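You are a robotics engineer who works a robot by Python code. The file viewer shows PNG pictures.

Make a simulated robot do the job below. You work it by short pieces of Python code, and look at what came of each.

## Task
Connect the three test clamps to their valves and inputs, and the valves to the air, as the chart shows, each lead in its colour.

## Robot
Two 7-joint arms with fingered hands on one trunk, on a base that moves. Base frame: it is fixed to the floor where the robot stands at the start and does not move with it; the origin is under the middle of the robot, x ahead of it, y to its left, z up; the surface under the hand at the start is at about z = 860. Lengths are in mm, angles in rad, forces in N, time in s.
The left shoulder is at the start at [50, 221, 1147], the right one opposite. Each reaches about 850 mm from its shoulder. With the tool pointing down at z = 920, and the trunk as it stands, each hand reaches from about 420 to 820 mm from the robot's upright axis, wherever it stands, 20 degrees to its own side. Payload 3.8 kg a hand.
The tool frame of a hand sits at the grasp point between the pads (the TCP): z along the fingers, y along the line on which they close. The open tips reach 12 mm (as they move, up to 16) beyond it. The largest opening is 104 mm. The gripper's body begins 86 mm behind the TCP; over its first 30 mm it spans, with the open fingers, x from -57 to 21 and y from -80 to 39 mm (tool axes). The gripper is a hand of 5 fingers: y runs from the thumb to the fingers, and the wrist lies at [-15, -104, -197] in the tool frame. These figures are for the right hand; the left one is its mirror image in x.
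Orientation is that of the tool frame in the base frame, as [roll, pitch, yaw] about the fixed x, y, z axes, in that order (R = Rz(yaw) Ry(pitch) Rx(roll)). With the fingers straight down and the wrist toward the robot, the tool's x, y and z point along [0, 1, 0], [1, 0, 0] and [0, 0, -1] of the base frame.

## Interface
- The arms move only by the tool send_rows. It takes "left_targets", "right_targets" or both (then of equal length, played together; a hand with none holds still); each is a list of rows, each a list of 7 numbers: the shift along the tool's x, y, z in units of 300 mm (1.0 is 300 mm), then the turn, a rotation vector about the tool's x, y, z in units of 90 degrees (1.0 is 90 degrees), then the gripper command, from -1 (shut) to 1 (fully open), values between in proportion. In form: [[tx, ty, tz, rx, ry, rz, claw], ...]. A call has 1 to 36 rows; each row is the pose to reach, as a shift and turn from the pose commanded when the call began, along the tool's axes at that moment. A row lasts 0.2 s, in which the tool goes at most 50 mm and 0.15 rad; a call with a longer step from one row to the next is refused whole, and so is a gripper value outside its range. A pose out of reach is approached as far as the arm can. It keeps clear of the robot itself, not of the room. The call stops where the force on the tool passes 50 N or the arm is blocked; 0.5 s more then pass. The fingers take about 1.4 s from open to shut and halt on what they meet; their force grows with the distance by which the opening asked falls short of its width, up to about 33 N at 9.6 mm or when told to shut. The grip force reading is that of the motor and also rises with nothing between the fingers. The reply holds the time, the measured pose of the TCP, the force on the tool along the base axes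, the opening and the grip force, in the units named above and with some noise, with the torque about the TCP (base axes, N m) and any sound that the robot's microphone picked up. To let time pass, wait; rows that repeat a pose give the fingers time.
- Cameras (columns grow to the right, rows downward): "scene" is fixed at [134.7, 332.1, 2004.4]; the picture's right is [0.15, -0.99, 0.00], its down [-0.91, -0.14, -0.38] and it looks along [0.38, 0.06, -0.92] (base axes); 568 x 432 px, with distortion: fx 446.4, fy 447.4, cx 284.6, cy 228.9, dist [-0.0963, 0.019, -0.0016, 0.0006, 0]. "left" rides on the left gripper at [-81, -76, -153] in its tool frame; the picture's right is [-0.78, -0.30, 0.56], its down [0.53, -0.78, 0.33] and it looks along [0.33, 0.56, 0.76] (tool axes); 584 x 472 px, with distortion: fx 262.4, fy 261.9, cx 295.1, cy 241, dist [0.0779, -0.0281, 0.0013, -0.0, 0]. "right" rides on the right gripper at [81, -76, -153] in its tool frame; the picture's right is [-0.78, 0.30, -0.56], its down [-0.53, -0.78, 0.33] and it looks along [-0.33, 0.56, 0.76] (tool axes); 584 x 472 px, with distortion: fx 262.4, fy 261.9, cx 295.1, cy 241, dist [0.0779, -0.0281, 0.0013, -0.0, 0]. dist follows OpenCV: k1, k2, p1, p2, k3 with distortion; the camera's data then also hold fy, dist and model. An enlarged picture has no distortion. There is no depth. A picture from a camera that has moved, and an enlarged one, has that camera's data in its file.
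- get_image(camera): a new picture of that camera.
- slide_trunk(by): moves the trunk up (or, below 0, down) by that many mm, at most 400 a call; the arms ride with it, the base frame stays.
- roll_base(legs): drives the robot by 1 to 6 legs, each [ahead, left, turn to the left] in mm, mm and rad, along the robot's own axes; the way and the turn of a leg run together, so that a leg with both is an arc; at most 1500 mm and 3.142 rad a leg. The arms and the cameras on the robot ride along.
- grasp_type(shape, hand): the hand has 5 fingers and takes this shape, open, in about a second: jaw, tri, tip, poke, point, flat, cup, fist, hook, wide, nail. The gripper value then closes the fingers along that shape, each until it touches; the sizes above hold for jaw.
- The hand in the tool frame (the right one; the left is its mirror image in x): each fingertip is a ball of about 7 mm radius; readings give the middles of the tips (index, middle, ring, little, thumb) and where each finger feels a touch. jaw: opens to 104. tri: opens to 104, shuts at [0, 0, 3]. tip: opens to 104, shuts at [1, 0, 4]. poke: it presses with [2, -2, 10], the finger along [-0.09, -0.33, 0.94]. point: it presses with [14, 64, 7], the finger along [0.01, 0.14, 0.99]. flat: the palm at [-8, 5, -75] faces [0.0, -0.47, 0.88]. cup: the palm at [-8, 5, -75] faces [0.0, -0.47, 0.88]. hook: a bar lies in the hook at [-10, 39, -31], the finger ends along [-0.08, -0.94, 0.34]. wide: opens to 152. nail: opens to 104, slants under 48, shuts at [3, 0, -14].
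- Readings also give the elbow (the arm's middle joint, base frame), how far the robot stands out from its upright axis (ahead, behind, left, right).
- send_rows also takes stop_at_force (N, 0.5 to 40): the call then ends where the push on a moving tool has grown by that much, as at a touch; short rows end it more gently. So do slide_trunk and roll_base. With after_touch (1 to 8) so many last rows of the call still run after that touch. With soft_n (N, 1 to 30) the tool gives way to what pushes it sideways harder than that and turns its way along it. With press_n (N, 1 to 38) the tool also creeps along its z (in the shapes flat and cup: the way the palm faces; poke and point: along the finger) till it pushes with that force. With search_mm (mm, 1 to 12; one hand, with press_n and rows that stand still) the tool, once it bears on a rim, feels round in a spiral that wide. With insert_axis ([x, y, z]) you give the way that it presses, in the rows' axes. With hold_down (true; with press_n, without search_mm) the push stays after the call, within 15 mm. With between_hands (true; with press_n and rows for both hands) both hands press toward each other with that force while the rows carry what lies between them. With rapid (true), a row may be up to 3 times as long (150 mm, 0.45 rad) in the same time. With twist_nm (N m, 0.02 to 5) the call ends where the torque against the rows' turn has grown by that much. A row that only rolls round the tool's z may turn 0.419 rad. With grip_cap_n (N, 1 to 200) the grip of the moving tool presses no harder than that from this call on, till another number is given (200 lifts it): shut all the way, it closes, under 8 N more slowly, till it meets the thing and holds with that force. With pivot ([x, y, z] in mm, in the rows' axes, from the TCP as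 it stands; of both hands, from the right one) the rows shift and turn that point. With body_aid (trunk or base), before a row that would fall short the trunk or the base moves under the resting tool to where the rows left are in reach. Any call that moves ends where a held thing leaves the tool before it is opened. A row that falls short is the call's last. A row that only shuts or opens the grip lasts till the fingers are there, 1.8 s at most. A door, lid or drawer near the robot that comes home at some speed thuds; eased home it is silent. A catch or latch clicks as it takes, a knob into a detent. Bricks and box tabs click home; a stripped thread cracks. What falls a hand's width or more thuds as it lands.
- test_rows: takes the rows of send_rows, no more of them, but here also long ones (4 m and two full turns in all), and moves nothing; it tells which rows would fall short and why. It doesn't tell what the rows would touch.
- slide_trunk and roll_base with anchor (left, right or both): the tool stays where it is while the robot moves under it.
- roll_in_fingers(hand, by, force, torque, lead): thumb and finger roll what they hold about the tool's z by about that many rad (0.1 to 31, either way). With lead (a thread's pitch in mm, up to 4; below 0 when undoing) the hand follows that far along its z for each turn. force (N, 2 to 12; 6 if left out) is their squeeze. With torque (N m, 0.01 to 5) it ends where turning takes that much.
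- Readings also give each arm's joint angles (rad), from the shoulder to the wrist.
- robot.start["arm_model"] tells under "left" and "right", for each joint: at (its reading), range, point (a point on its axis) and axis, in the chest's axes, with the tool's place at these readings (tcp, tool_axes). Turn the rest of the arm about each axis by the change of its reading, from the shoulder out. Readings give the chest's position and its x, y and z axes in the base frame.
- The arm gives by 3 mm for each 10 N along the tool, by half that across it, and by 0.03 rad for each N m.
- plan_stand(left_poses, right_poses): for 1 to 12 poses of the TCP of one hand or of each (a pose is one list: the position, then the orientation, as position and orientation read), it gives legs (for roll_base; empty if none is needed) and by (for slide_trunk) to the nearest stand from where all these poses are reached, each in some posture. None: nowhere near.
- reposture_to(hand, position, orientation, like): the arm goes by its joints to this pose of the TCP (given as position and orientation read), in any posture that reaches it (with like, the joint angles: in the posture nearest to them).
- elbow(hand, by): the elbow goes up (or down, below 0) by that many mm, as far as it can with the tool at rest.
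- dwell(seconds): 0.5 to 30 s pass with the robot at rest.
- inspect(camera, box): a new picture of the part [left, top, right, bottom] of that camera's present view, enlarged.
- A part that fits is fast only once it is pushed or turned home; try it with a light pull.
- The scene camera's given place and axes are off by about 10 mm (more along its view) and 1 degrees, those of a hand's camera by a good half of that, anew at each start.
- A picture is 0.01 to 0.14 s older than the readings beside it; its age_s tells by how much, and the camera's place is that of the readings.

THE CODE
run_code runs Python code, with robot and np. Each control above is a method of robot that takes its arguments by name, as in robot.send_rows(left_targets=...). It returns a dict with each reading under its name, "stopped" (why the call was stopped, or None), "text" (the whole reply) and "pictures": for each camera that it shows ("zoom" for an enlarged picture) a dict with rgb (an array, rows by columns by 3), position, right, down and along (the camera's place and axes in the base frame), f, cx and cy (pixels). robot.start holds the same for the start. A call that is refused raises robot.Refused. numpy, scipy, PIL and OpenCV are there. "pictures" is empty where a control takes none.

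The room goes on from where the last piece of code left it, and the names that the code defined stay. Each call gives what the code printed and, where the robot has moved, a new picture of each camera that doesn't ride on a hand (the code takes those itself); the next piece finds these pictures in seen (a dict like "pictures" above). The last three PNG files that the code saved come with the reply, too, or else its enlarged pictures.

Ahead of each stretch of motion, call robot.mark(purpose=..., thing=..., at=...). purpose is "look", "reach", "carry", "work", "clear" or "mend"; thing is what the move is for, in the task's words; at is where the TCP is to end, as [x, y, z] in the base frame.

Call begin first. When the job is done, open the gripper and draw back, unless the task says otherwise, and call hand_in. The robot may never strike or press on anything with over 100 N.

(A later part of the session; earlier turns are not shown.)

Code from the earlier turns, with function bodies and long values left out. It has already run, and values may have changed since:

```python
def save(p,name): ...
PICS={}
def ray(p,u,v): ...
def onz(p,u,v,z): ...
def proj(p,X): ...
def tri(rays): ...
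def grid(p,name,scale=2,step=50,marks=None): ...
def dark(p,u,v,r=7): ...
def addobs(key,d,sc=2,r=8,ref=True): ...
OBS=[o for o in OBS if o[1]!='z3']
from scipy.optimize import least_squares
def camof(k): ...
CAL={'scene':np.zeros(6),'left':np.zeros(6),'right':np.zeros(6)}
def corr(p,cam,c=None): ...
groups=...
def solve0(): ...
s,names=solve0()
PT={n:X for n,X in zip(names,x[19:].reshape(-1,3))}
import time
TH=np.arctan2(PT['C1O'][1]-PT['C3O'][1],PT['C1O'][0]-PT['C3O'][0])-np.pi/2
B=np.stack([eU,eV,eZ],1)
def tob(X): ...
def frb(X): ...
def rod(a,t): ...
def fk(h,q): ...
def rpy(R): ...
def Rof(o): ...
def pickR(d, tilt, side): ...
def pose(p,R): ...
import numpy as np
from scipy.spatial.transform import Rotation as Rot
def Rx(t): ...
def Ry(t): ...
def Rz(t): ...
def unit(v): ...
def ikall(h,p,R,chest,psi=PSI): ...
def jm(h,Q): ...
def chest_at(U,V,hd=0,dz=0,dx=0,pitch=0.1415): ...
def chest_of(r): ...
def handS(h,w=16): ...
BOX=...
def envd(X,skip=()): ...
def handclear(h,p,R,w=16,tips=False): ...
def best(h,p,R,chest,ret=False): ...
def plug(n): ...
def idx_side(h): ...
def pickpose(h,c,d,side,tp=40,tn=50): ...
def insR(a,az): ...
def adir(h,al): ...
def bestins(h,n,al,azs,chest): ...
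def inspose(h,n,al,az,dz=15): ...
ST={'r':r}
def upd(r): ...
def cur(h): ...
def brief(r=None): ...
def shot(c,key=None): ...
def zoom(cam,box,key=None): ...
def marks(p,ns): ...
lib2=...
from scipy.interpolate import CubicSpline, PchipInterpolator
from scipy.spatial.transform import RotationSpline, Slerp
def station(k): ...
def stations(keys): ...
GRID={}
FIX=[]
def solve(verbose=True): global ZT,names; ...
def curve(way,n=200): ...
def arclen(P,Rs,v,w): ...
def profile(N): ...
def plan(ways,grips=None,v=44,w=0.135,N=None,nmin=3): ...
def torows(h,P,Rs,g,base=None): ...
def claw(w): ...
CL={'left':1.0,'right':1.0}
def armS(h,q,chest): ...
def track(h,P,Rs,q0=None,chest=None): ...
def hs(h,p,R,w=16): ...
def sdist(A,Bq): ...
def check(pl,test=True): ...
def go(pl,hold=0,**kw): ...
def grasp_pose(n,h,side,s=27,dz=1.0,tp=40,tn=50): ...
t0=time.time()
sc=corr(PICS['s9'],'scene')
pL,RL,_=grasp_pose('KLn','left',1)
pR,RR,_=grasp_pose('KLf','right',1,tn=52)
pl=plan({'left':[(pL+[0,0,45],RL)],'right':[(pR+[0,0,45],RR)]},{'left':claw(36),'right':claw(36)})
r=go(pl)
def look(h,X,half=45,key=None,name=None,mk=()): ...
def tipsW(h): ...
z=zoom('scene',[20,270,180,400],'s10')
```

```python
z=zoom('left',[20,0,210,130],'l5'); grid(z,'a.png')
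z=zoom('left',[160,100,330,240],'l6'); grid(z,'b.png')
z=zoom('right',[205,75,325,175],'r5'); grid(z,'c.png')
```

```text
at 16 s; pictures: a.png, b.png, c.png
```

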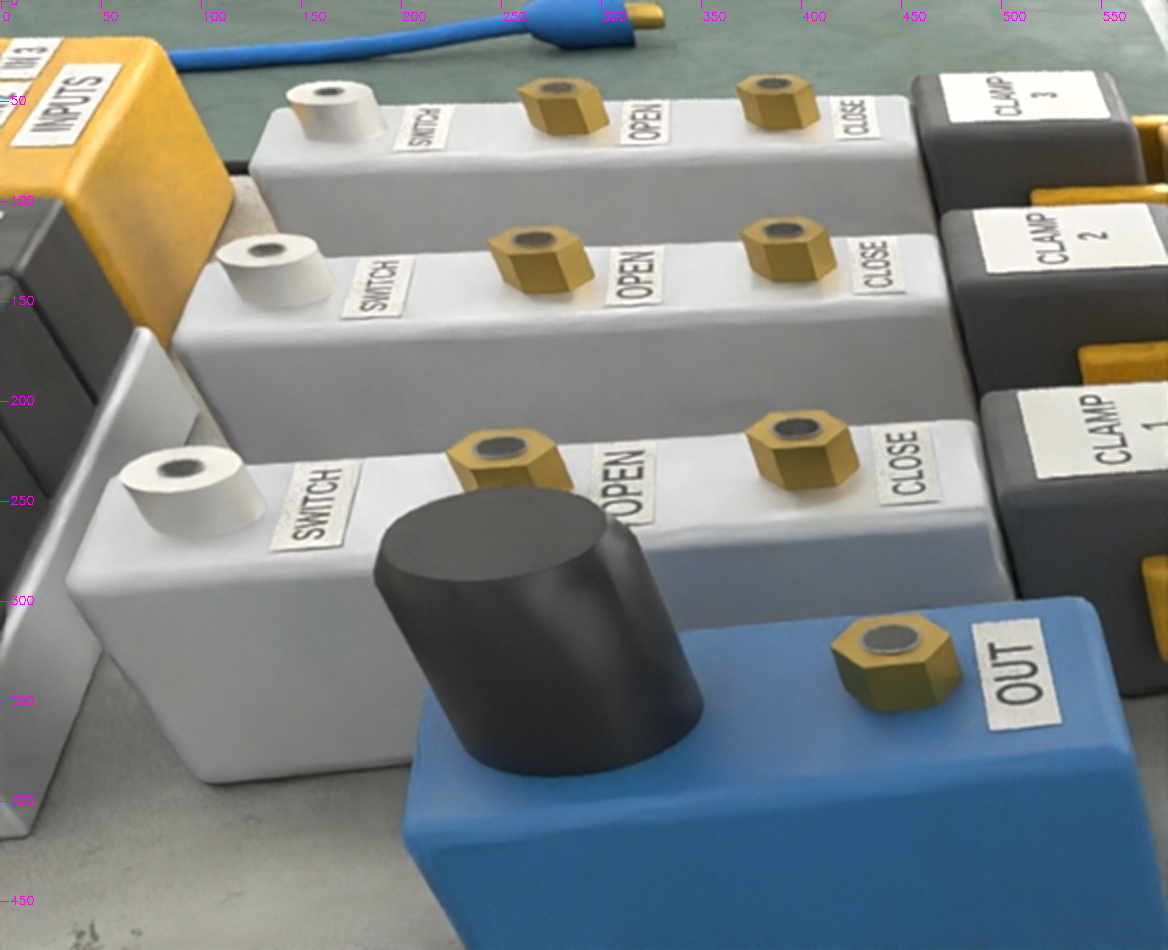

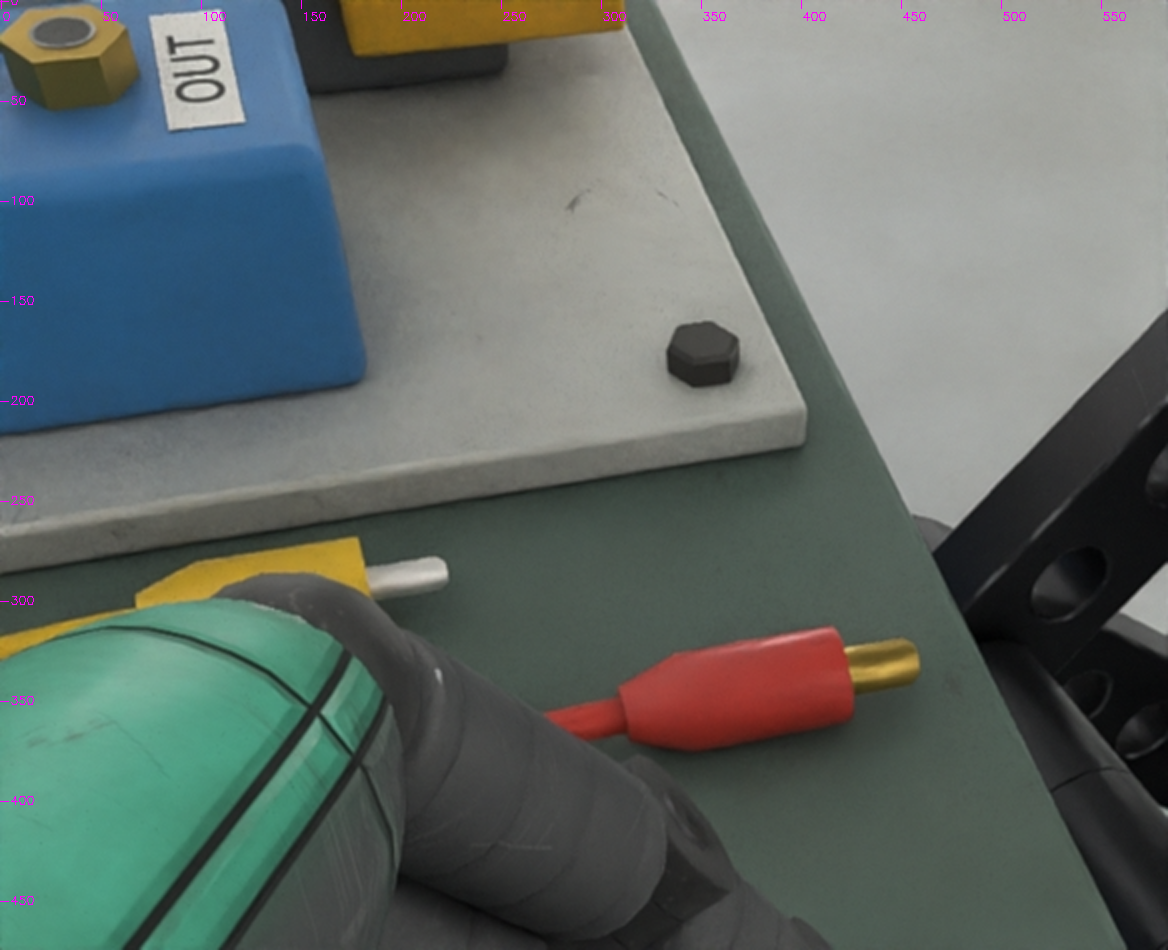

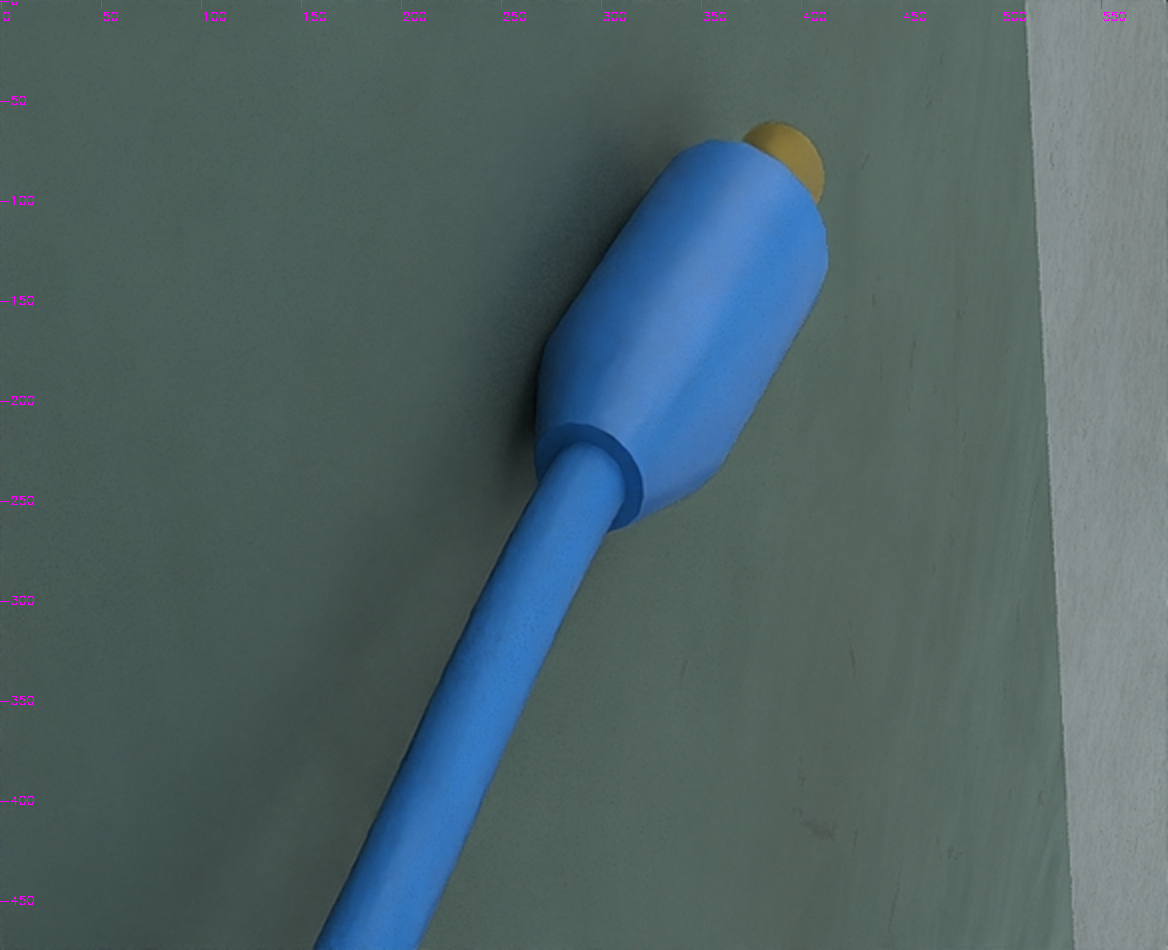

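```python
addobs('l5',{'C3S':(331,91),'C3O':(560,87),'C3C':(773,83),'C2S':(267,250),'C2O':(535,239),'C2C':(785,230),'C1S':(182,468),'C1O':(502,447),'C1C':(797,427),'AIR':(890,638),'BRn_t':(664,15),'BRn_j':(527,22),'knob':(494,534)},ref=False)
addobs('s9',{'knob':(455,255)},ref=False); PT['knob']=frb([363,473,950])
addobs('l6',{'AIR':(64,32),'bolt_nl':(703,343),'Y2n_t':(447,572),'Rn_t':(918,659),'Rn_j':(623,715)},ref=False)
addobs('r5',{'BHl_j':(590,478),'BHl_t':(787,160)},ref=False)
addobs('h1_left',{'KLn_t':(775,567)},ref=False)
addobs('h1_right',{'KLf_j':(367,348),'KLf_t':(417,532),'BVf_j':(705,326)},ref=False)
TOBS=[('h1_left',tipsW('left')[0],cur('left')[1],'left',276,114),('h1_right',tipsW('right')[0],cur('right')[1],'right',402.5,172.5),('s10',tipsW('left')[0],cur('left')[1],'left',350,324.5)]
lib2=lib2.replace("g0=[TH, 325.8,54.7,374.2,-114.6, 519.8,45.7,334.7,-50.2, 542.5,0,152.2,-42]","g0=[TH, 325.8,54.7,374.2,-114.6, 519.8,45.7,334.7,-50.2, 542.5,0,152.2,-42,0,0,0]").replace("o1=32;","o1=35;")
lib2=lib2.replace("        for n,xyz,sg in FIX:","""        r.append(x[32:35]/[1,2,2])
        for k,X_,R_,h_,u_,v_ in TOBS: r.append((proj(corr(PICS[k],camof(k),c[camof(k)]),X_+R_@(x[32:35]*[idx_side(h_),1,1]))[0]-[u_,v_])/2.0)
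        for n,xyz,sg in FIX:""").replace("x[20:32])","x[20:35])")
cl=dict(CL); exec(lib2); CL.update(cl)
s=solve()
for n in ['AIR','knob','C1O','C1S','2B','IN2','C2S','KLn_t','KLn_j','KLf_t','KLf_j','Y3l_t','bolt_fl']: print(n,tob(PT[n]))
def resid(th=2.5):
    for n,k,u,v in OBS:
        e=proj(corr(PICS[k],camof(k)),PT[n])[0]-[u,v]; mm=np.linalg.norm(e)/PICS[k]['f']*np.linalg.norm(PT[n]-PICS[k]['position'])
        if mm>th: print(n,k,e,round(mm,1))
resid(1.5)
```

```text
cost 113.0 565 table 860.5 grid 0.1214 [ 325.8   54.7  374.2 -114.6  519.8   45.7  334.7  -50.2  542.5    0.   152.2  -41.9    0.5    0.1    2.3]
scene [ 4.   0.1 -0.9] [0.01, 0.44, 0.06]
left [0.7 1.8 5.5] [0.04, -0.2, -0.14]
right [ 1.1 -0.7 -3.2] [-0.04, -0.05, 0.28]
AIR [312.6 474.3 926.3]
knob [364.1 474.3 947.3]
C1O [380.7 374.3 922.6]
C1S [435.2 374.2 924.1]
2B [565.4 284.6 926.4]
IN2 [542.5 110.3 922.1]
C2S [435.  259.7 924.1]
KLn_t [225.1 731.5 867.7]
KLn_j [274.3 727.8 868.5]
KLf_t [734.5 697.7 867.2]
KLf_j [689.8 706.3 870.6]
Y3l_t [938.5 648.5 868.5]
bolt_fl [588.3 511.3 872.9]
KLn_t s5 [-2.6 -0.3] 2.0
BHl_t s4 [ 1.3 -1. ] 1.6
KLf_j s4 [-0.4 -1.6] 1.6
Rf_t l3 [-0.7  1.1] 2.1
BHl_t r3 [1.2 2.1] 2.3
BHl_j r3 [-0.1  2. ] 1.8
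KLf_t r3 [-2.   1.3] 2.2
Y3l_j r3 [-1.2  0.6] 1.6
1B r4 [-2.1  1.7] 1.5
KHl_t r4 [-1.1  2.1] 1.5
KHl_j r4 [-2.7  1.9] 2.3
C3S l5 [ -5.4 -19.4] 16.5
C3O l5 [ -3.7 -14.9] 12.4
C3C l5 [ -2.  -13.9] 11.3
C2S l5 [ -2.9 -21.8] 15.2
C2O l5 [ -1.7 -16.1] 11.0
C2C l5 [ -1.6 -15.2] 10.3
C1S l5 [ -1.9 -23.8] 13.6
C1O l5 [  0.3 -17.6] 9.7
C1C l5 [  0.7 -15.8] 8.6
AIR l5 [  1.9 -16.2] 7.1
BRn_t l5 [ -4.8 -10.4] 13.4
BRn_j l5 [ -4.4 -10.5] 13.2
knob l5 [  5.8 -17.5] 7.9
AIR l6 [  0.8 -17.8] 7.2
bolt_nl l6 [ 1.  -7.3] 3.0
Y2n_t l6 [  1.4 -15.1] 5.6
Rn_t l6 [  0.5 -14.7] 5.1
Rn_j l6 [  1.1 -15.8] 5.3
BHl_t r5 [ 4.3 -6.5] 1.5
KLn_t h1_left [  0.8 -19.9] 5.2
at 16 s; pictures: none, as the robot has not moved
```

```python
class _S: pass
def least_squares(res,x0,iters=8,**kw):
    x=np.array(x0,float)
    for it in range(iters):
        r=res(x); J=np.empty((len(r),len(x)))
        for i in range(len(x)):
            y=x.copy(); y[i]+=1e-5; J[:,i]=(res(y)-r)/1e-5
        dx=np.zeros(len(x))
        for k in range(1 if it==0 else 4):
            w=np.ones(len(r)) if it==0 else 1/np.sqrt(1+((r+J@dx)/2)**2)
            H=J.T@(J*w[:,None]); dx=-np.linalg.solve(H+1e-5*np.eye(len(x)),J.T@(w*r))
        x+=dx
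        if np.abs(dx).max()<0.02 and it>0: break
    s=_S(); s.x=x; s.fun=res(x); s.cost=float((s.fun**2).sum()/2); s.cov=np.linalg.inv(H+1e-5*np.eye(len(x))); return s
t0=time.time(); s=solve(); print(time.time()-t0)
for n in ['AIR','knob','C1O','C1S','2B','IN2','C2S','KLn_t','KLn_j','KLf_t','KLf_j','Y3l_t','bolt_fl']: print(n,tob(PT[n]))
resid(1.5); print(np.sqrt(np.diag(s.cov))[:35].round(4).tolist())
```

```text
cost 46.4 565 table 860.8 grid 0.1185 [ 327.6   55.1  375.9 -115.3  521.6   45.9  336.1  -50.2  545.3    0.   152.9  -42.     0.3   -0.3    0.3]
scene [ 7.6 -5.5 -3.2] [-0.11, 0.29, 0.28]
left [ 1.5 -0.4  6.1] [0.19, -0.63, 0.05]
right [ 3.9  0.7 -2.2] [0.15, -0.25, 0.55]
1.6228744983673096
AIR [315.  475.2 924.8]
knob [367.5 475.3 946.5]
C1O [383.8 374.8 920.8]
C1S [439.  374.6 920.8]
2B [568.3 284.4 926.7]
IN2 [545.6 109.3 920.2]
C2S [438.6 259.3 920.8]
KLn_t [227.7 733.1 868.6]
KLn_j [277.7 730.4 868.8]
KLf_t [739.2 697.9 867.2]
KLf_j [693.8 706.7 871.2]
Y3l_t [943.8 648.4 868.8]
bolt_fl [591.1 511.2 875. ]
C1C l1 [1.5 1.6] 1.5
C2O l1 [1.6 1.5] 1.5
C2C l1 [1.8 1.8] 1.8
AIR l1 [1.3 1.7] 1.6
IN2 l2 [2.6 1.2] 1.5
IN3 l2 [3.1 1.3] 1.8
C3S l2 [3.  2.3] 1.7
3A l2 [2.2 2.6] 1.5
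foot_fr r1 [-1.3 -1.9] 1.7
foot_fr l2 [3.8 0.5] 2.7
BHr_t z3 [2.6 1. ] 1.7
KLf_t s4 [1.2 1.6] 2.0
chart_tl l3 [0.5 1. ] 1.6
chart_br l3 [ 1.7 -0.2] 2.3
bolt_fl l3 [0.1 1.2] 1.6
Rf_t l3 [1.  1.8] 3.2
Rf_j l3 [1.5 1.4] 3.0
yc l3 [1.2 0.3] 1.5
BHl_t r3 [ 0.8 -1.4] 1.5
KLf_j r3 [ 1.8 -3.5] 3.4
Y1f_t r3 [ 0.6 -1.4] 1.7
Y1f_j r3 [ 0.6 -1.7] 1.8
Rf_t r3 [ 1.2 -1.7] 1.8
Rf_j r3 [ 0.7 -2.2] 1.9
foot_fl r3 [ 0.4 -1.6] 1.5
P r4 [ 1.6 -3.6] 2.0
1B r4 [ 1.  -3.1] 1.8
2B r4 [ 1.8 -3.7] 2.5
KHl_t r4 [ 1.7 -2. ] 1.7
BHr_t r4 [ 0.9 -3.3] 2.1
C3O l5 [-1.6  1.1] 1.6
BRn_t l5 [-1.3  0.7] 1.7
BRn_j l5 [-0.9  1.1] 1.6
[2.6428, 3.2107, 1.7038, 0.0029, 0.0022, 0.0018, 0.7697, 0.8391, 1.018, 0.0018, 0.0023, 0.0022, 1.0138, 0.9666, 1.0368, 0.0034, 0.003, 0.0022, 0.9907, 0.0021, 1.3456, 0.1468, 1.1322, 0.2374, 1.4239, 0.3119, 1.1648, 0.1574, 1.4025, 1.0, 1.2786, 0.2276, 0.6606, 0.9134, 1.263]
at 16 s; pictures: none, as the robot has not moved
```

```python
lib2=lib2.replace("        r.append(x[32:35]/[1,2,2])","        r.append(x[32:35]/[1,2,2]); r.append((g[[2,4,6,8,12]]-[55,-115,46,-50,-42])/0.1)")
groups['zc']+=groups.pop('zs')
cl=dict(CL); exec(lib2); CL.update(cl); s=solve()
BOX[:]=[(b[0],b[1]+3,b[2]+3)+tuple(b[3:]) for b in BOX]
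def W(k,u,v,z): return onz(corr(PICS[k],camof(k)),(u+.5)/2-.5,(v+.5)/2-.5,z)
print(tob(W('h1_left',775,567,ZT+8)),tob(PT['KLn_t']),tob(PT['KLn_j']))
print(tob(W('h1_right',367,348,ZT+9)),tob(PT['KLf_j']),tob(PT['KLf_t']))
pL,RL,_=grasp_pose('KLn','left',1,dz=0.5); pR,RR,_=grasp_pose('KLf','right',1,tn=52,dz=1)
pL=pL+(W('h1_left',775,567,ZT+8)-PT['KLn_t'])*[1,1,0]
pl=plan({'left':[(pL+[0,0,25],RL),(pL,RL)],'right':[(pR+[0,0,25],RR),(pR,RR)]},v=8); check(pl)
r=go(pl,stop_at_force=8)
for h,n in (('left','KLn'),('right','KLf')):
    look(h,cur(h)[0],60,'h2_'+h,h+'.png',[n+'_t',n+'_j']+list(tipsW(h)[[0,4]]))
print(r['text'])
```

```text
cost 47.9 570 table 861.2 grid 0.1185 [ 327.7   55.   376.  -115.   521.3   46.   336.2  -50.1  545.1    0.   153.4  -42.     0.2   -0.2    0.3]
scene [ 7.5 -5.3 -1.9] [-0.11, 0.28, 0.28]
left [ 1.3 -0.5  6.4] [0.18, -0.63, 0.05]
right [ 4.1  0.7 -2.4] [0.16, -0.3, 0.54]
[227.7 733.2 869.2] [227.9 732.7 869. ] [277.9 730.1 869.2]
[697.4 707.8 870.2] [693.4 706.6 871.5] [738.7 697.8 867.5]
left N 8 clear 7 (13.4, 'table', [45.0, 18.0, -52.0]) track (0.16, 0.24, 75) [1.02, 0.94, -1.12, 1.86, 2.06, -1.65, -0.71]
right N 8 clear 7 (15.7, 'table', [2.0, 36.27272727272727, -24.0]) track (0.0, 0.57, 96) [1.52, 0.17, -1.72, 1.06, 0.51, -0.56, 0.05]
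arm-arm 7 143
every row is in reach
left fingertips at the last pose, as now bent (base frame): [[166.0, 732.0, 870.0], [203.0, 764.0, 903.0], [220.0, 768.0, 899.0], [233.0, 770.0, 897.0], [163.0, 783.0, 871.0]]
right fingertips at the last pose, as now bent (base frame): [[624.0, 807.0, 871.0], [587.0, 782.0, 909.0], [590.0, 779.0, 928.0], [592.0, 778.0, 941.0], [619.0, 759.0, 872.0]]
left err [ 0.5  0.8 -1.2] 0.005
right err [ 0.4  0.7 -1.1] 0.006
t 18.7 stopped None base [-64.0, 527.4, 0.317] chest [-53.4, 531.1, 1152.0]
  left bench [255.9 731.  873.1] F [-0.4, 0.7, 1.0] w 33.9 g 0.1 q [0.75, 0.82, -0.79, 1.86, 1.92, -1.82, -0.63]
  right bench [709.4 702.8 873.1] F [0.3, -0.1, -0.6] w 36.8 g 0.0 q [1.52, 0.17, -1.7, 1.06, 0.51, -0.57, 0.04]
time: 18.7
left_position: [165.5, 756.6, 873.1]
left_orientation: [3.136, 0.699, 0.066]
left_ft_force: [-0.4, 0.7, 1.0]
left_ft_torque: [0.05, -0.02, -0.03]
left_width: 33.9
left_grip_force: 0.1
left_shape: tip
left_fingertips: [[0.0, 25.1, 3.9], [9.2, -4.4, -47.0], [25.3, -7.0, -55.3], [36.5, -7.6, -61.8], [0.2, -25.4, 3.5]]
left_touch: [-, -, -, -, [6.0, -28.3, 11.6]]
left_joint angles: [0.754, 0.822, -0.787, 1.862, 1.923, -1.815, -0.63]
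left_elbow: [-11.4, 985.6, 984.8]
right_position: [619.1, 783.5, 873.1]
right_orientation: [-3.132, 0.906, 3.076]
right_ft_force: [0.3, -0.1, -0.6]
right_ft_torque: [0.0, 0.0, 0.03]
right_width: 36.8
right_grip_force: 0.0
right_shape: tip
right_fingertips: [[-0.1, 23.5, 3.6], [-7.7, -3.9, -47.0], [-24.8, -7.2, -56.1], [-37.3, -8.5, -61.6], [0.4, -25.2, 3.0]]
right_joint angles: [1.517, 0.168, -1.7, 1.061, 0.511, -0.572, 0.035]
right_elbow: [332.1, 399.4, 1084.0]
left joints allow a turn about the tool's z of: [2.094, -4.014]
right joints allow a turn about the tool's z of: [1.571, -0.873]
trunk travel left (down, up): [-225.0, 231.0]
robot x, y, heading: [-64.0, 527.4, 0.317]
stands out: [752.0, 349.0, 501.0, 354.0]
chest position: [-53.4, 531.1, 1152.0]
chest axes: [[0.9426, 0.3024, -0.1414], [-0.3055, 0.9522, 0.0], [0.1346, 0.0432, 0.99]]
at 19 s; pictures: scene, left.png, right.png
```

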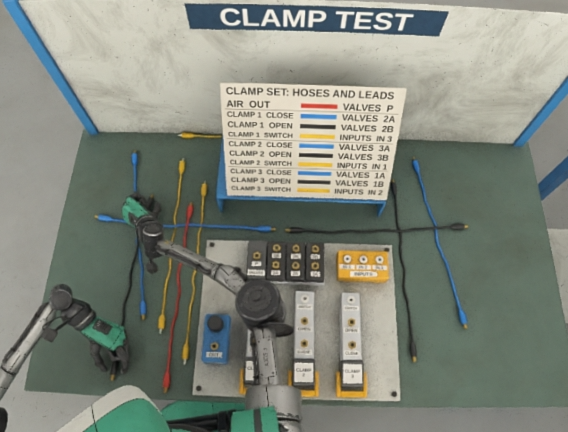

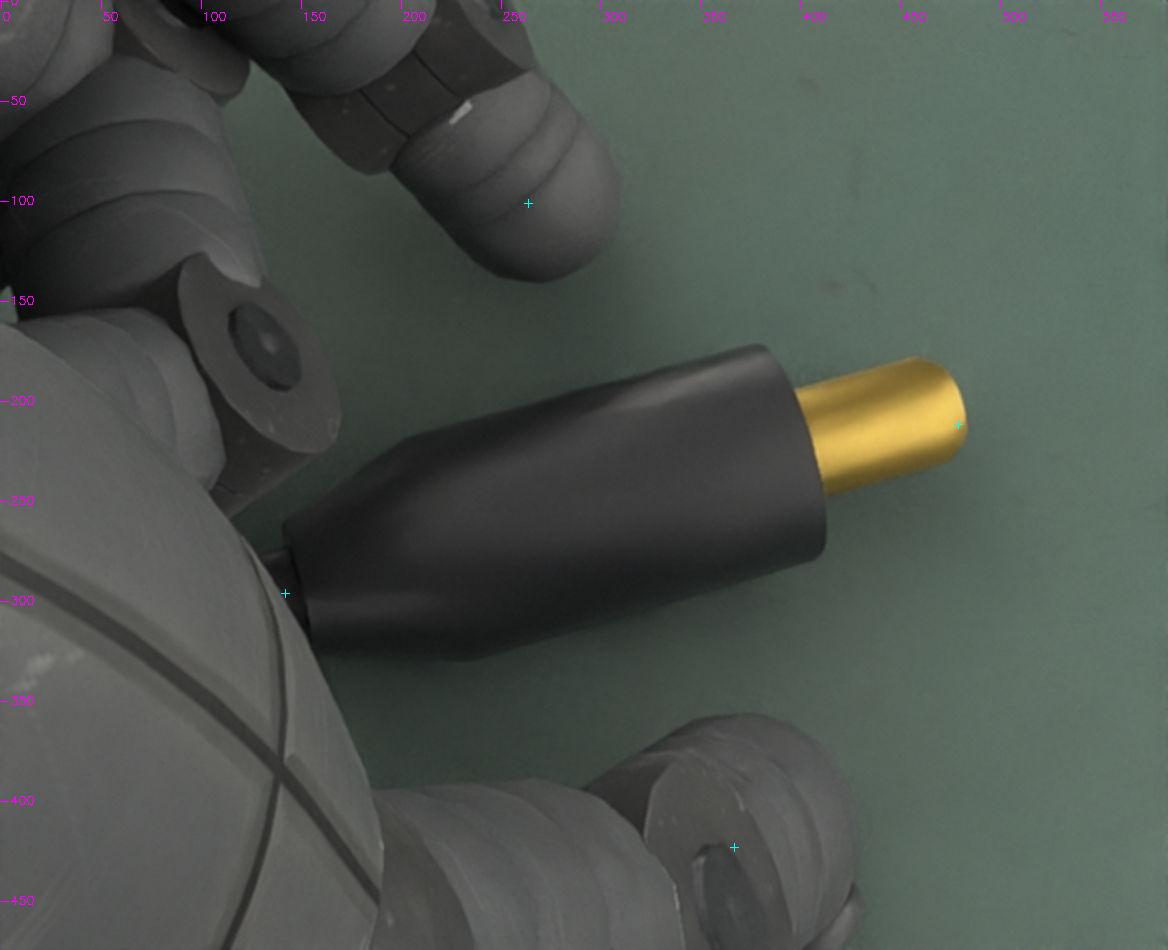

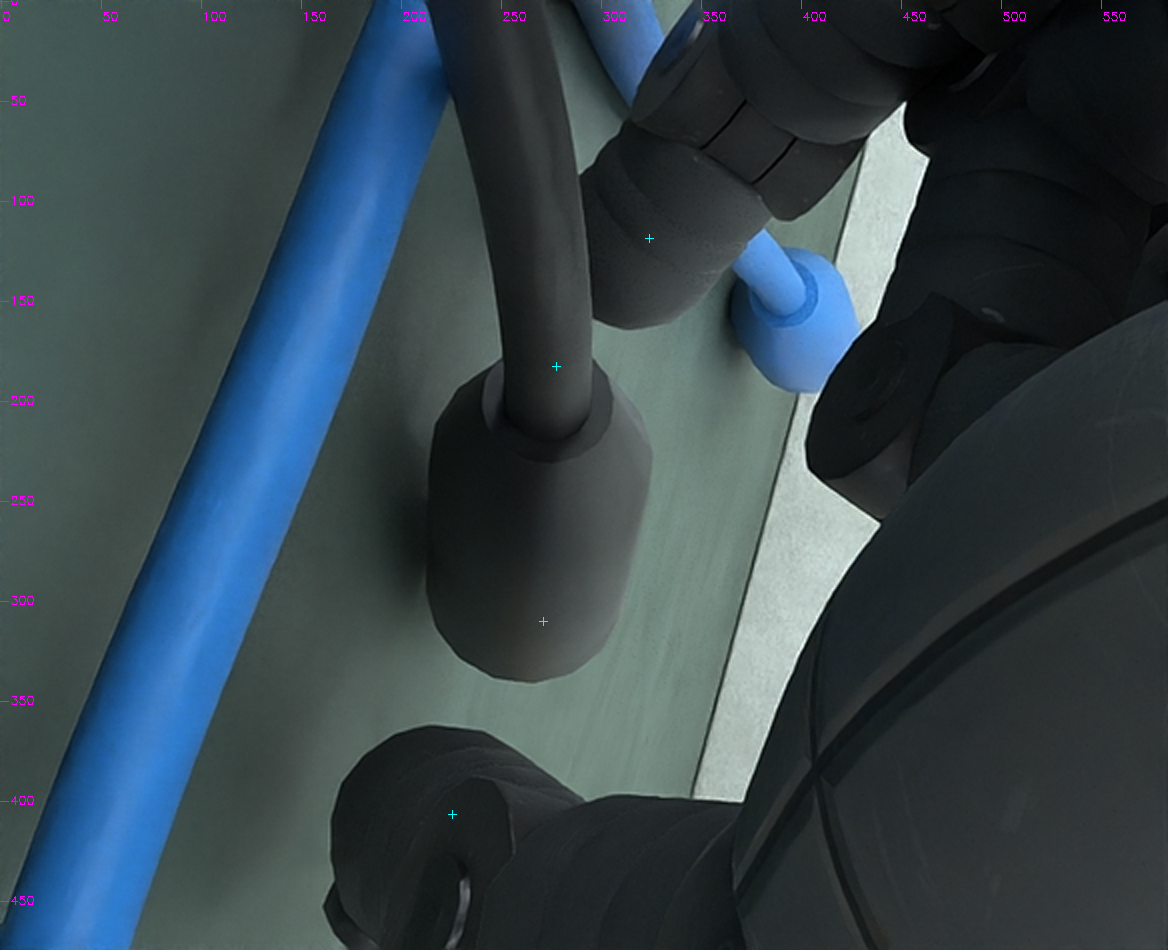

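```python
def grip(d,n=1,**kw):
    r=upd(robot.send_rows(**{h+'_targets':[[0,0,0,0,0,0,g]]*n for h,g in d.items()},**kw)); CL.update(d); brief()
    for h in d: print(h,'tips',r[h+'_fingertips'][0],r[h+'_fingertips'][4],'touch',r.get(h+'_touch'))
    return r
r=grip({'left':-1,'right':-1})
for h,n in (('left','KLn'),('right','KLf')):
    look(h,cur(h)[0],60,'h3_'+h,h+'.png',[n+'_t',n+'_j']+list(tipsW(h)[[0,4]]))
```

```text
t 20.8 stopped None base [-64.1, 527.4, 0.317] chest [-53.6, 531.1, 1152.1]
  left bench [255.5 731.1 873. ] F [-0.9, 0.2, 0.8] w 10.5 g 14.7 q [0.75, 0.82, -0.79, 1.86, 1.92, -1.81, -0.63]
  right bench [709.1 703.  873.1] F [-0.6, -1.6, 0.0] w 11.5 g 32.7 q [1.52, 0.17, -1.7, 1.06, 0.51, -0.57, 0.04]
left tips [-6.9, 11.6, 3.7] [1.6, -12.1, 2.8] touch [[-5.2, 7.1, 3.7], None, None, None, [-0.2, -8.1, 3.8]]
right tips [0.9, 11.6, 3.2] [0.8, -10.6, 2.2] touch [[1.3, 8.7, 3.9], None, None, None, [1.2, -7.1, 1.9]]
at 22 s; pictures: scene, left.png, right.png
```

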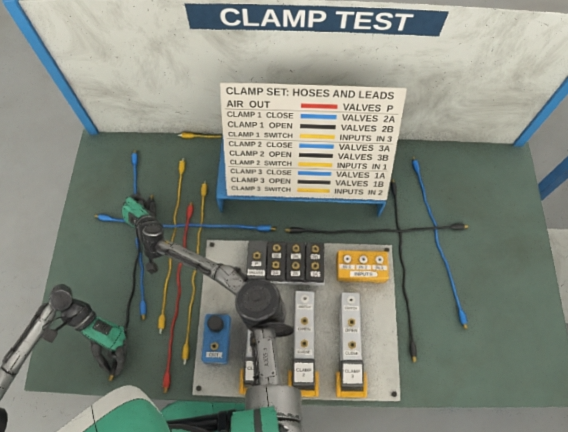

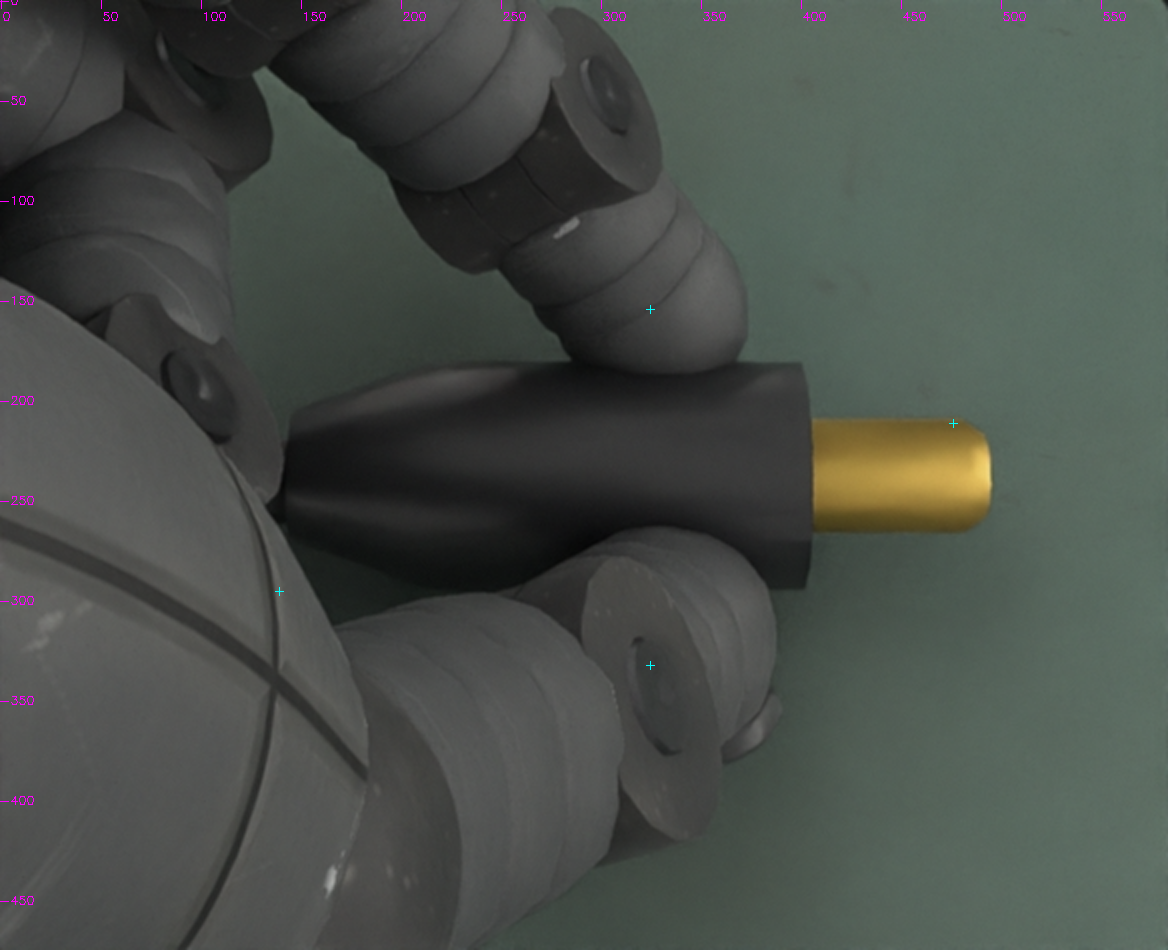

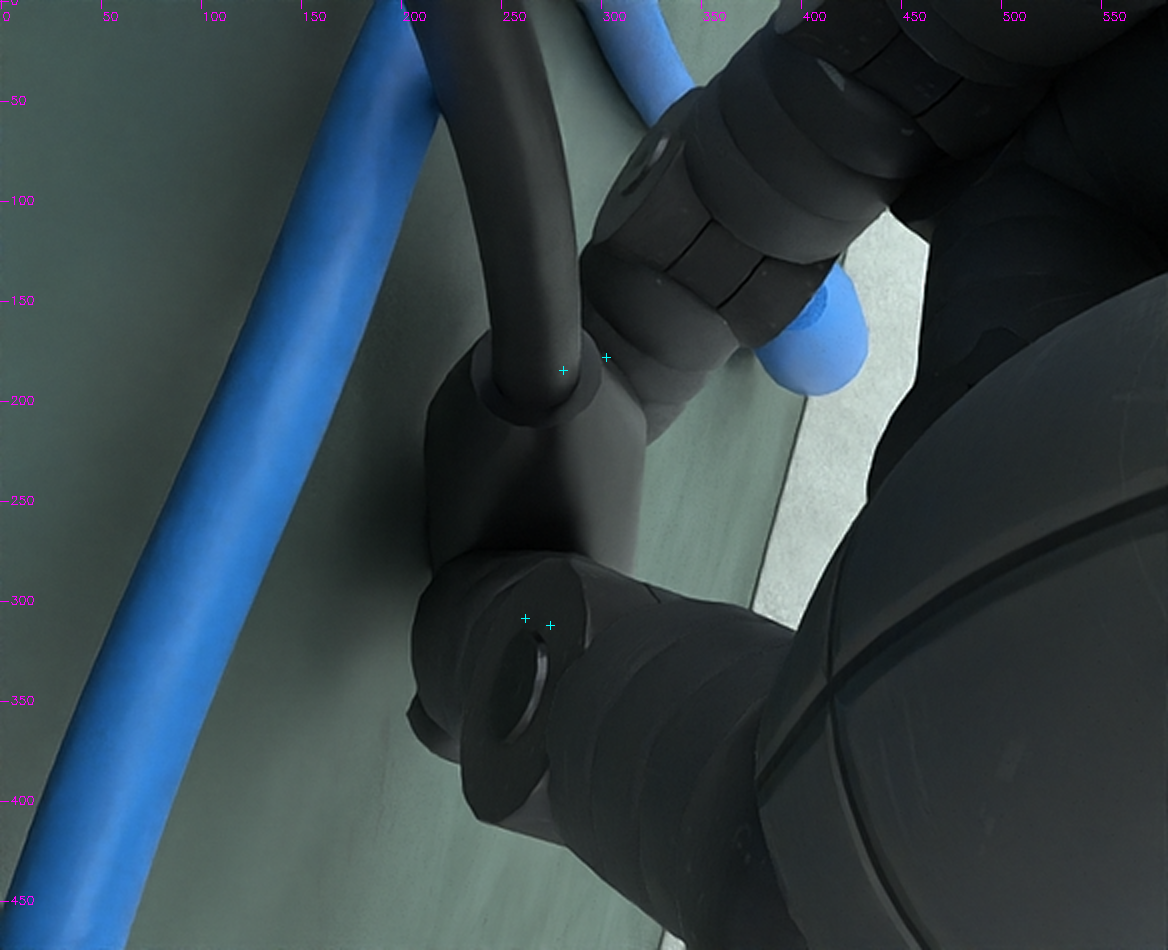

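```python
def mid(R0,R1,f): return Slerp([0,1],Rot.from_matrix([R0,R1]))(f).as_matrix()
aL=adir('left',50); aR=adir('right',-38)
RL1=insR(aL,120); RR1=insR(aR,290)
(pl0,RL0),(pr0,RR0)=cur('left'),cur('right')
wL=[(pl0+frb([6,0,30]),RL0),(frb([310,670,1000]),mid(RL0,RL1,0.4))]
wR=[(pr0+frb([-6,0,30]),RR0),(frb([630,590,1010]),mid(RR0,RR1,0.4))]
full=plan({'left':wL+[(frb([360,520,1030]),mid(RL0,RL1,0.85)),(PT['C1O']+[0,0,70],RL1)],'right':wR+[(frb([580,380,1040]),mid(RR0,RR1,0.85)),(PT['2B']+[0,0,70],RR1)]}); check(full)
pl=plan({'left':wL,'right':wR},v=30,w=0.11); check(pl)
robot.mark(purpose='carry',thing='black lead',at=(PT['C1O']+[0,0,15]).round().tolist())
r=go(pl)
for h in ('left','right'):
    print(r[h+'_fingertips'][0],r[h+'_fingertips'][4],r.get(h+'_touch'))
    look(h,cur(h)[0],60,'h4_'+h,h+'.png',list(tipsW(h)[[0,4]]))
z=zoom('scene',[80,180,280,370]); grid(z,'c.png')
```

```text
left N 19 clear 0 (24.6, 'table', [45.0, 18.0, -52.0]) track (0.4, 0.24, 69) [1.32, 0.2, -1.24, 1.73, 1.82, -1.01, -1.79]
right N 19 clear 0 (26.3, 'table', [2.0, 29.0, -24.0]) track (0.49, 0.58, 87) [1.98, 1.5, -1.87, 1.63, 2.28, -0.92, -0.05]
arm-arm 5 90
every row is in reach
left fingertips at the last pose, as now bent (base frame): [[327.0, 413.0, 985.0], [315.0, 452.0, 1036.0], [320.0, 449.0, 1053.0], [323.0, 447.0, 1066.0], [346.0, 428.0, 984.0]]
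right fingertips at the last pose, as now bent (base frame): [[540.0, 359.0, 997.0], [548.0, 313.0, 1040.0], [553.0, 295.0, 1035.0], [558.0, 284.0, 1032.0], [520.0, 347.0, 996.0]]
left N 12 clear 0 (20.8, 'table', [45.0, 18.0, -52.0]) track (0.24, 0.25, 72) [1.31, 0.87, -1.04, 1.98, 2.21, -1.55, -1.04]
right N 12 clear 0 (23.3, 'table', [2.0, 29.0, -24.0]) track (0.14, 0.58, 96) [1.85, 0.7, -1.65, 1.68, 1.15, -0.8, 0.33]
arm-arm 6 86
every row is in reach
left fingertips at the last pose, as now bent (base frame): [[218.0, 694.0, 999.0], [246.0, 713.0, 1056.0], [262.0, 711.0, 1061.0], [274.0, 709.0, 1065.0], [226.0, 717.0, 995.0]]
right fingertips at the last pose, as now bent (base frame): [[560.0, 673.0, 1010.0], [540.0, 654.0, 1068.0], [550.0, 643.0, 1079.0], [558.0, 636.0, 1087.0], [551.0, 652.0, 1007.0]]
left err [-1.7 -1.1 -1. ] 0.004
right err [ 1.   1.  -1.7] 0.003
t 27.8 stopped None base [-64.0, 527.4, 0.317] chest [-53.7, 531.4, 1154.5]
  left bench [ 311.8  670.9 1001. ] F [0.5, -1.0, -0.4] w 11.0 g 14.7 q [1.05, 0.71, -0.72, 1.97, 2.05, -1.73, -0.93]
  right bench [ 628.9  589.1 1011.7] F [0.2, -0.7, -0.2] w 10.1 g 18.2 q [1.68, 0.7, -1.44, 1.68, 1.07, -0.91, 0.27]
[-5.2, 11.2, 3.5] [-6.3, -13.2, 3.8] [[-5.4, 7.2, 3.6], None, None, None, [-4.4, -8.3, 3.8]]
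[2.1, 4.0, 1.4] [4.7, -3.7, -0.7] None
at 29 s; pictures: scene, left.png, right.png, c.png
```

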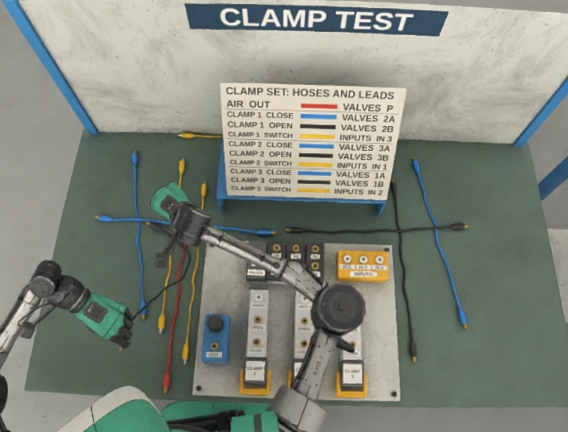

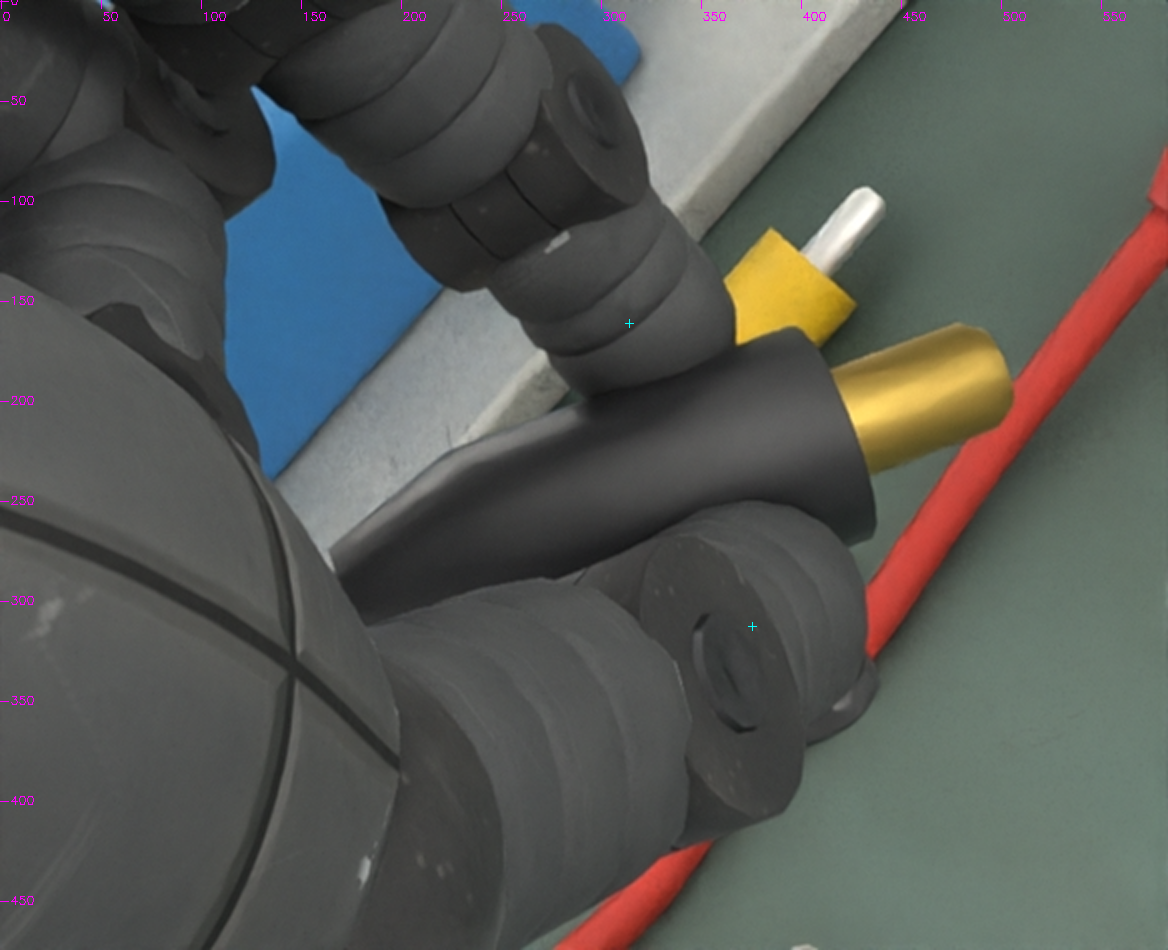

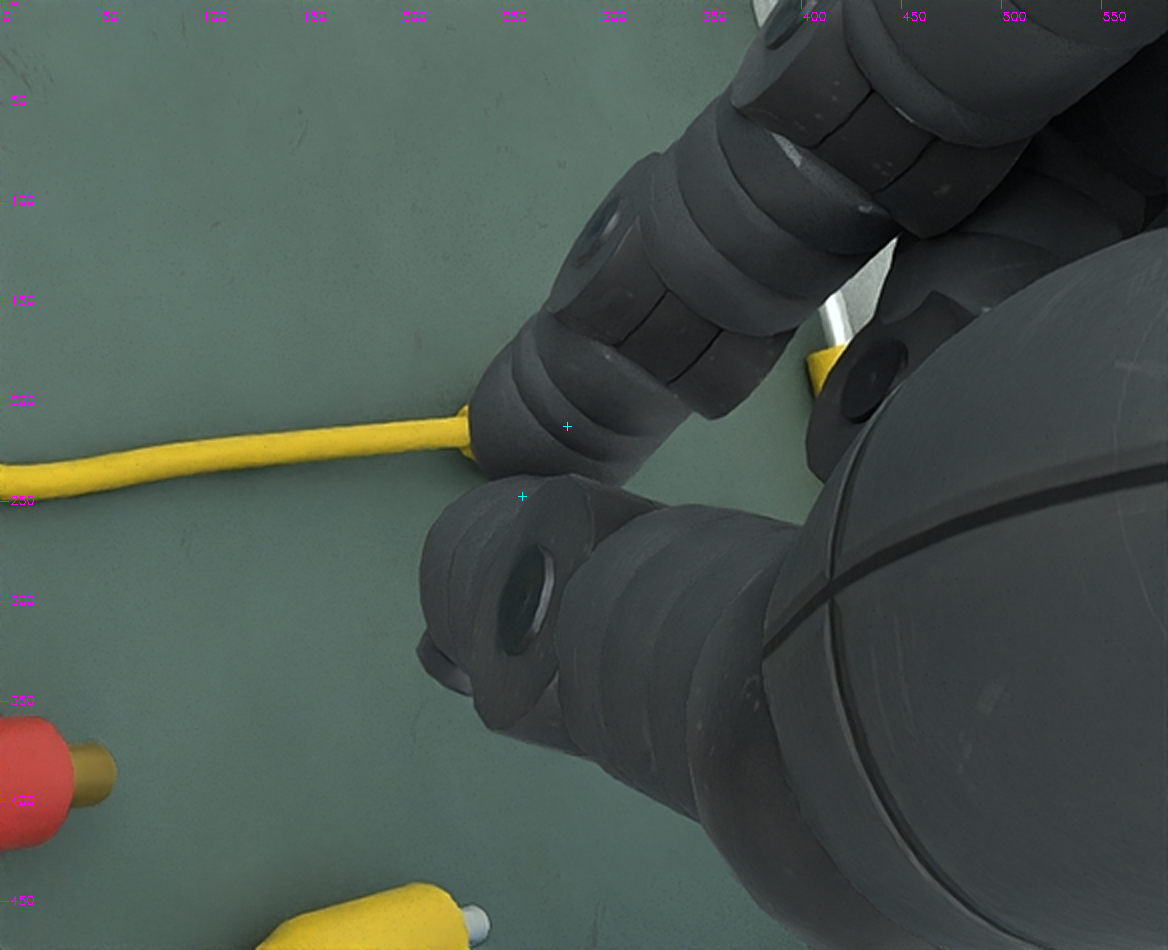

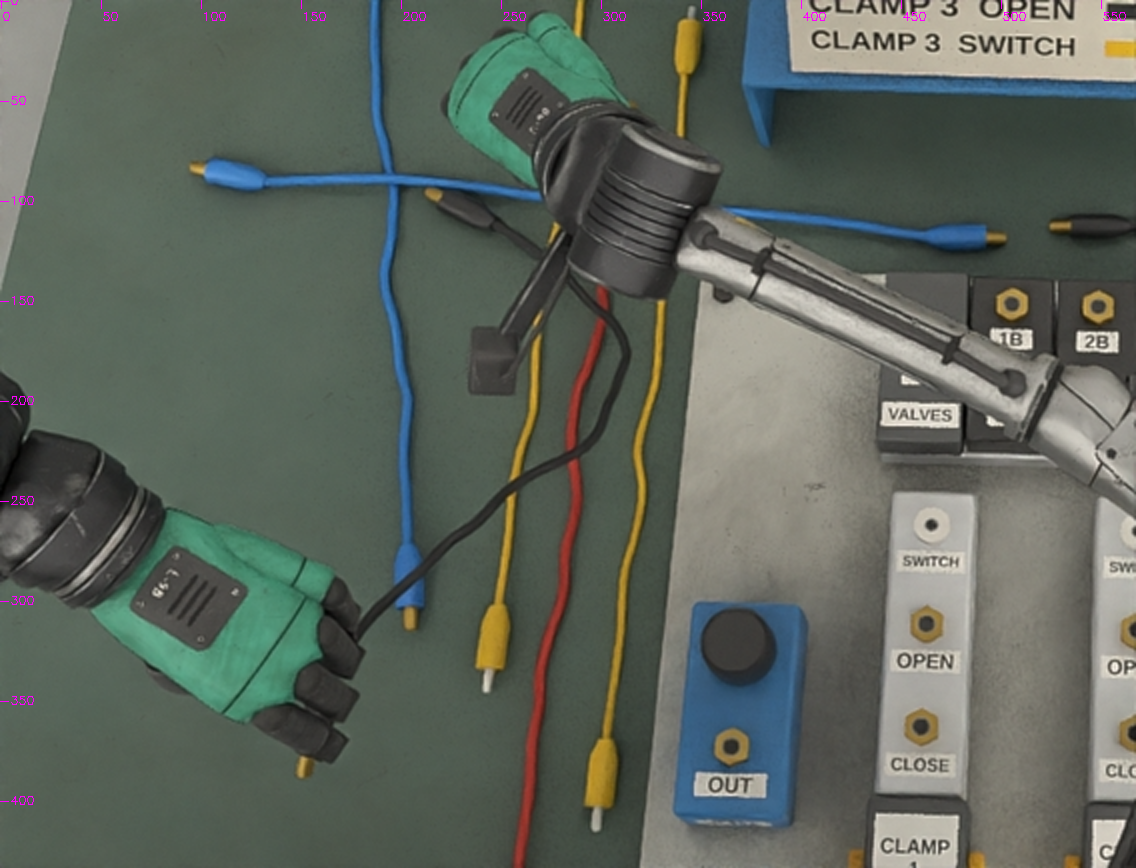

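```python
print(r['text'])
for h in ('left','right'):
    p=shot(h,'h4f_'+h); grid(p,h+'.png')
```

```text
time: 27.8
left_position: [228.3, 703.7, 1001.0]
left_orientation: [2.94, 0.074, -0.331]
left_ft_force: [0.5, -1.0, -0.4]
left_ft_torque: [-0.01, 0.01, -0.01]
left_width: 11.0
left_grip_force: 14.7
left_shape: tip
left_fingertips: [[-5.2, 11.2, 3.5], [9.0, -3.1, -59.0], [24.9, -5.2, -65.1], [37.1, -5.5, -70.0], [-6.3, -13.2, 3.8]]
left_touch: [[-5.4, 7.2, 3.6], -, -, -, [-4.4, -8.3, 3.8]]
left_joint angles: [1.047, 0.714, -0.719, 1.974, 2.051, -1.73, -0.934]
left_elbow: [53.0, 981.3, 1022.9]
right_position: [552.9, 660.9, 1011.7]
right_orientation: [2.927, 0.285, 2.609]
right_ft_force: [0.2, -0.7, -0.2]
right_ft_torque: [-0.01, 0.01, -0.01]
right_width: 10.1
right_grip_force: 18.2
right_shape: tip
right_fingertips: [[2.1, 4.0, 1.4], [-7.7, -2.4, -59.2], [-24.6, -4.5, -65.8], [-36.6, -5.6, -70.5], [4.7, -3.7, -0.7]]
right_joint angles: [1.676, 0.7, -1.443, 1.682, 1.07, -0.906, 0.269]
right_elbow: [331.0, 248.6, 1140.9]
left joints allow a turn about the tool's z of: [2.094, -1.571]
right joints allow a turn about the tool's z of: [2.967, -1.745]
trunk travel left (down, up): [-225.0, 231.0]
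robot x, y, heading: [-64.0, 527.4, 0.317]
stands out: [659.0, 350.0, 476.0, 456.0]
chest position: [-53.7, 531.4, 1154.5]
chest axes: [[0.9429, 0.3025, -0.1394], [-0.3055, 0.9522, 0.0], [0.1327, 0.0426, 0.9902]]
heard: thud
at 29 s; pictures: left.png, right.png
```

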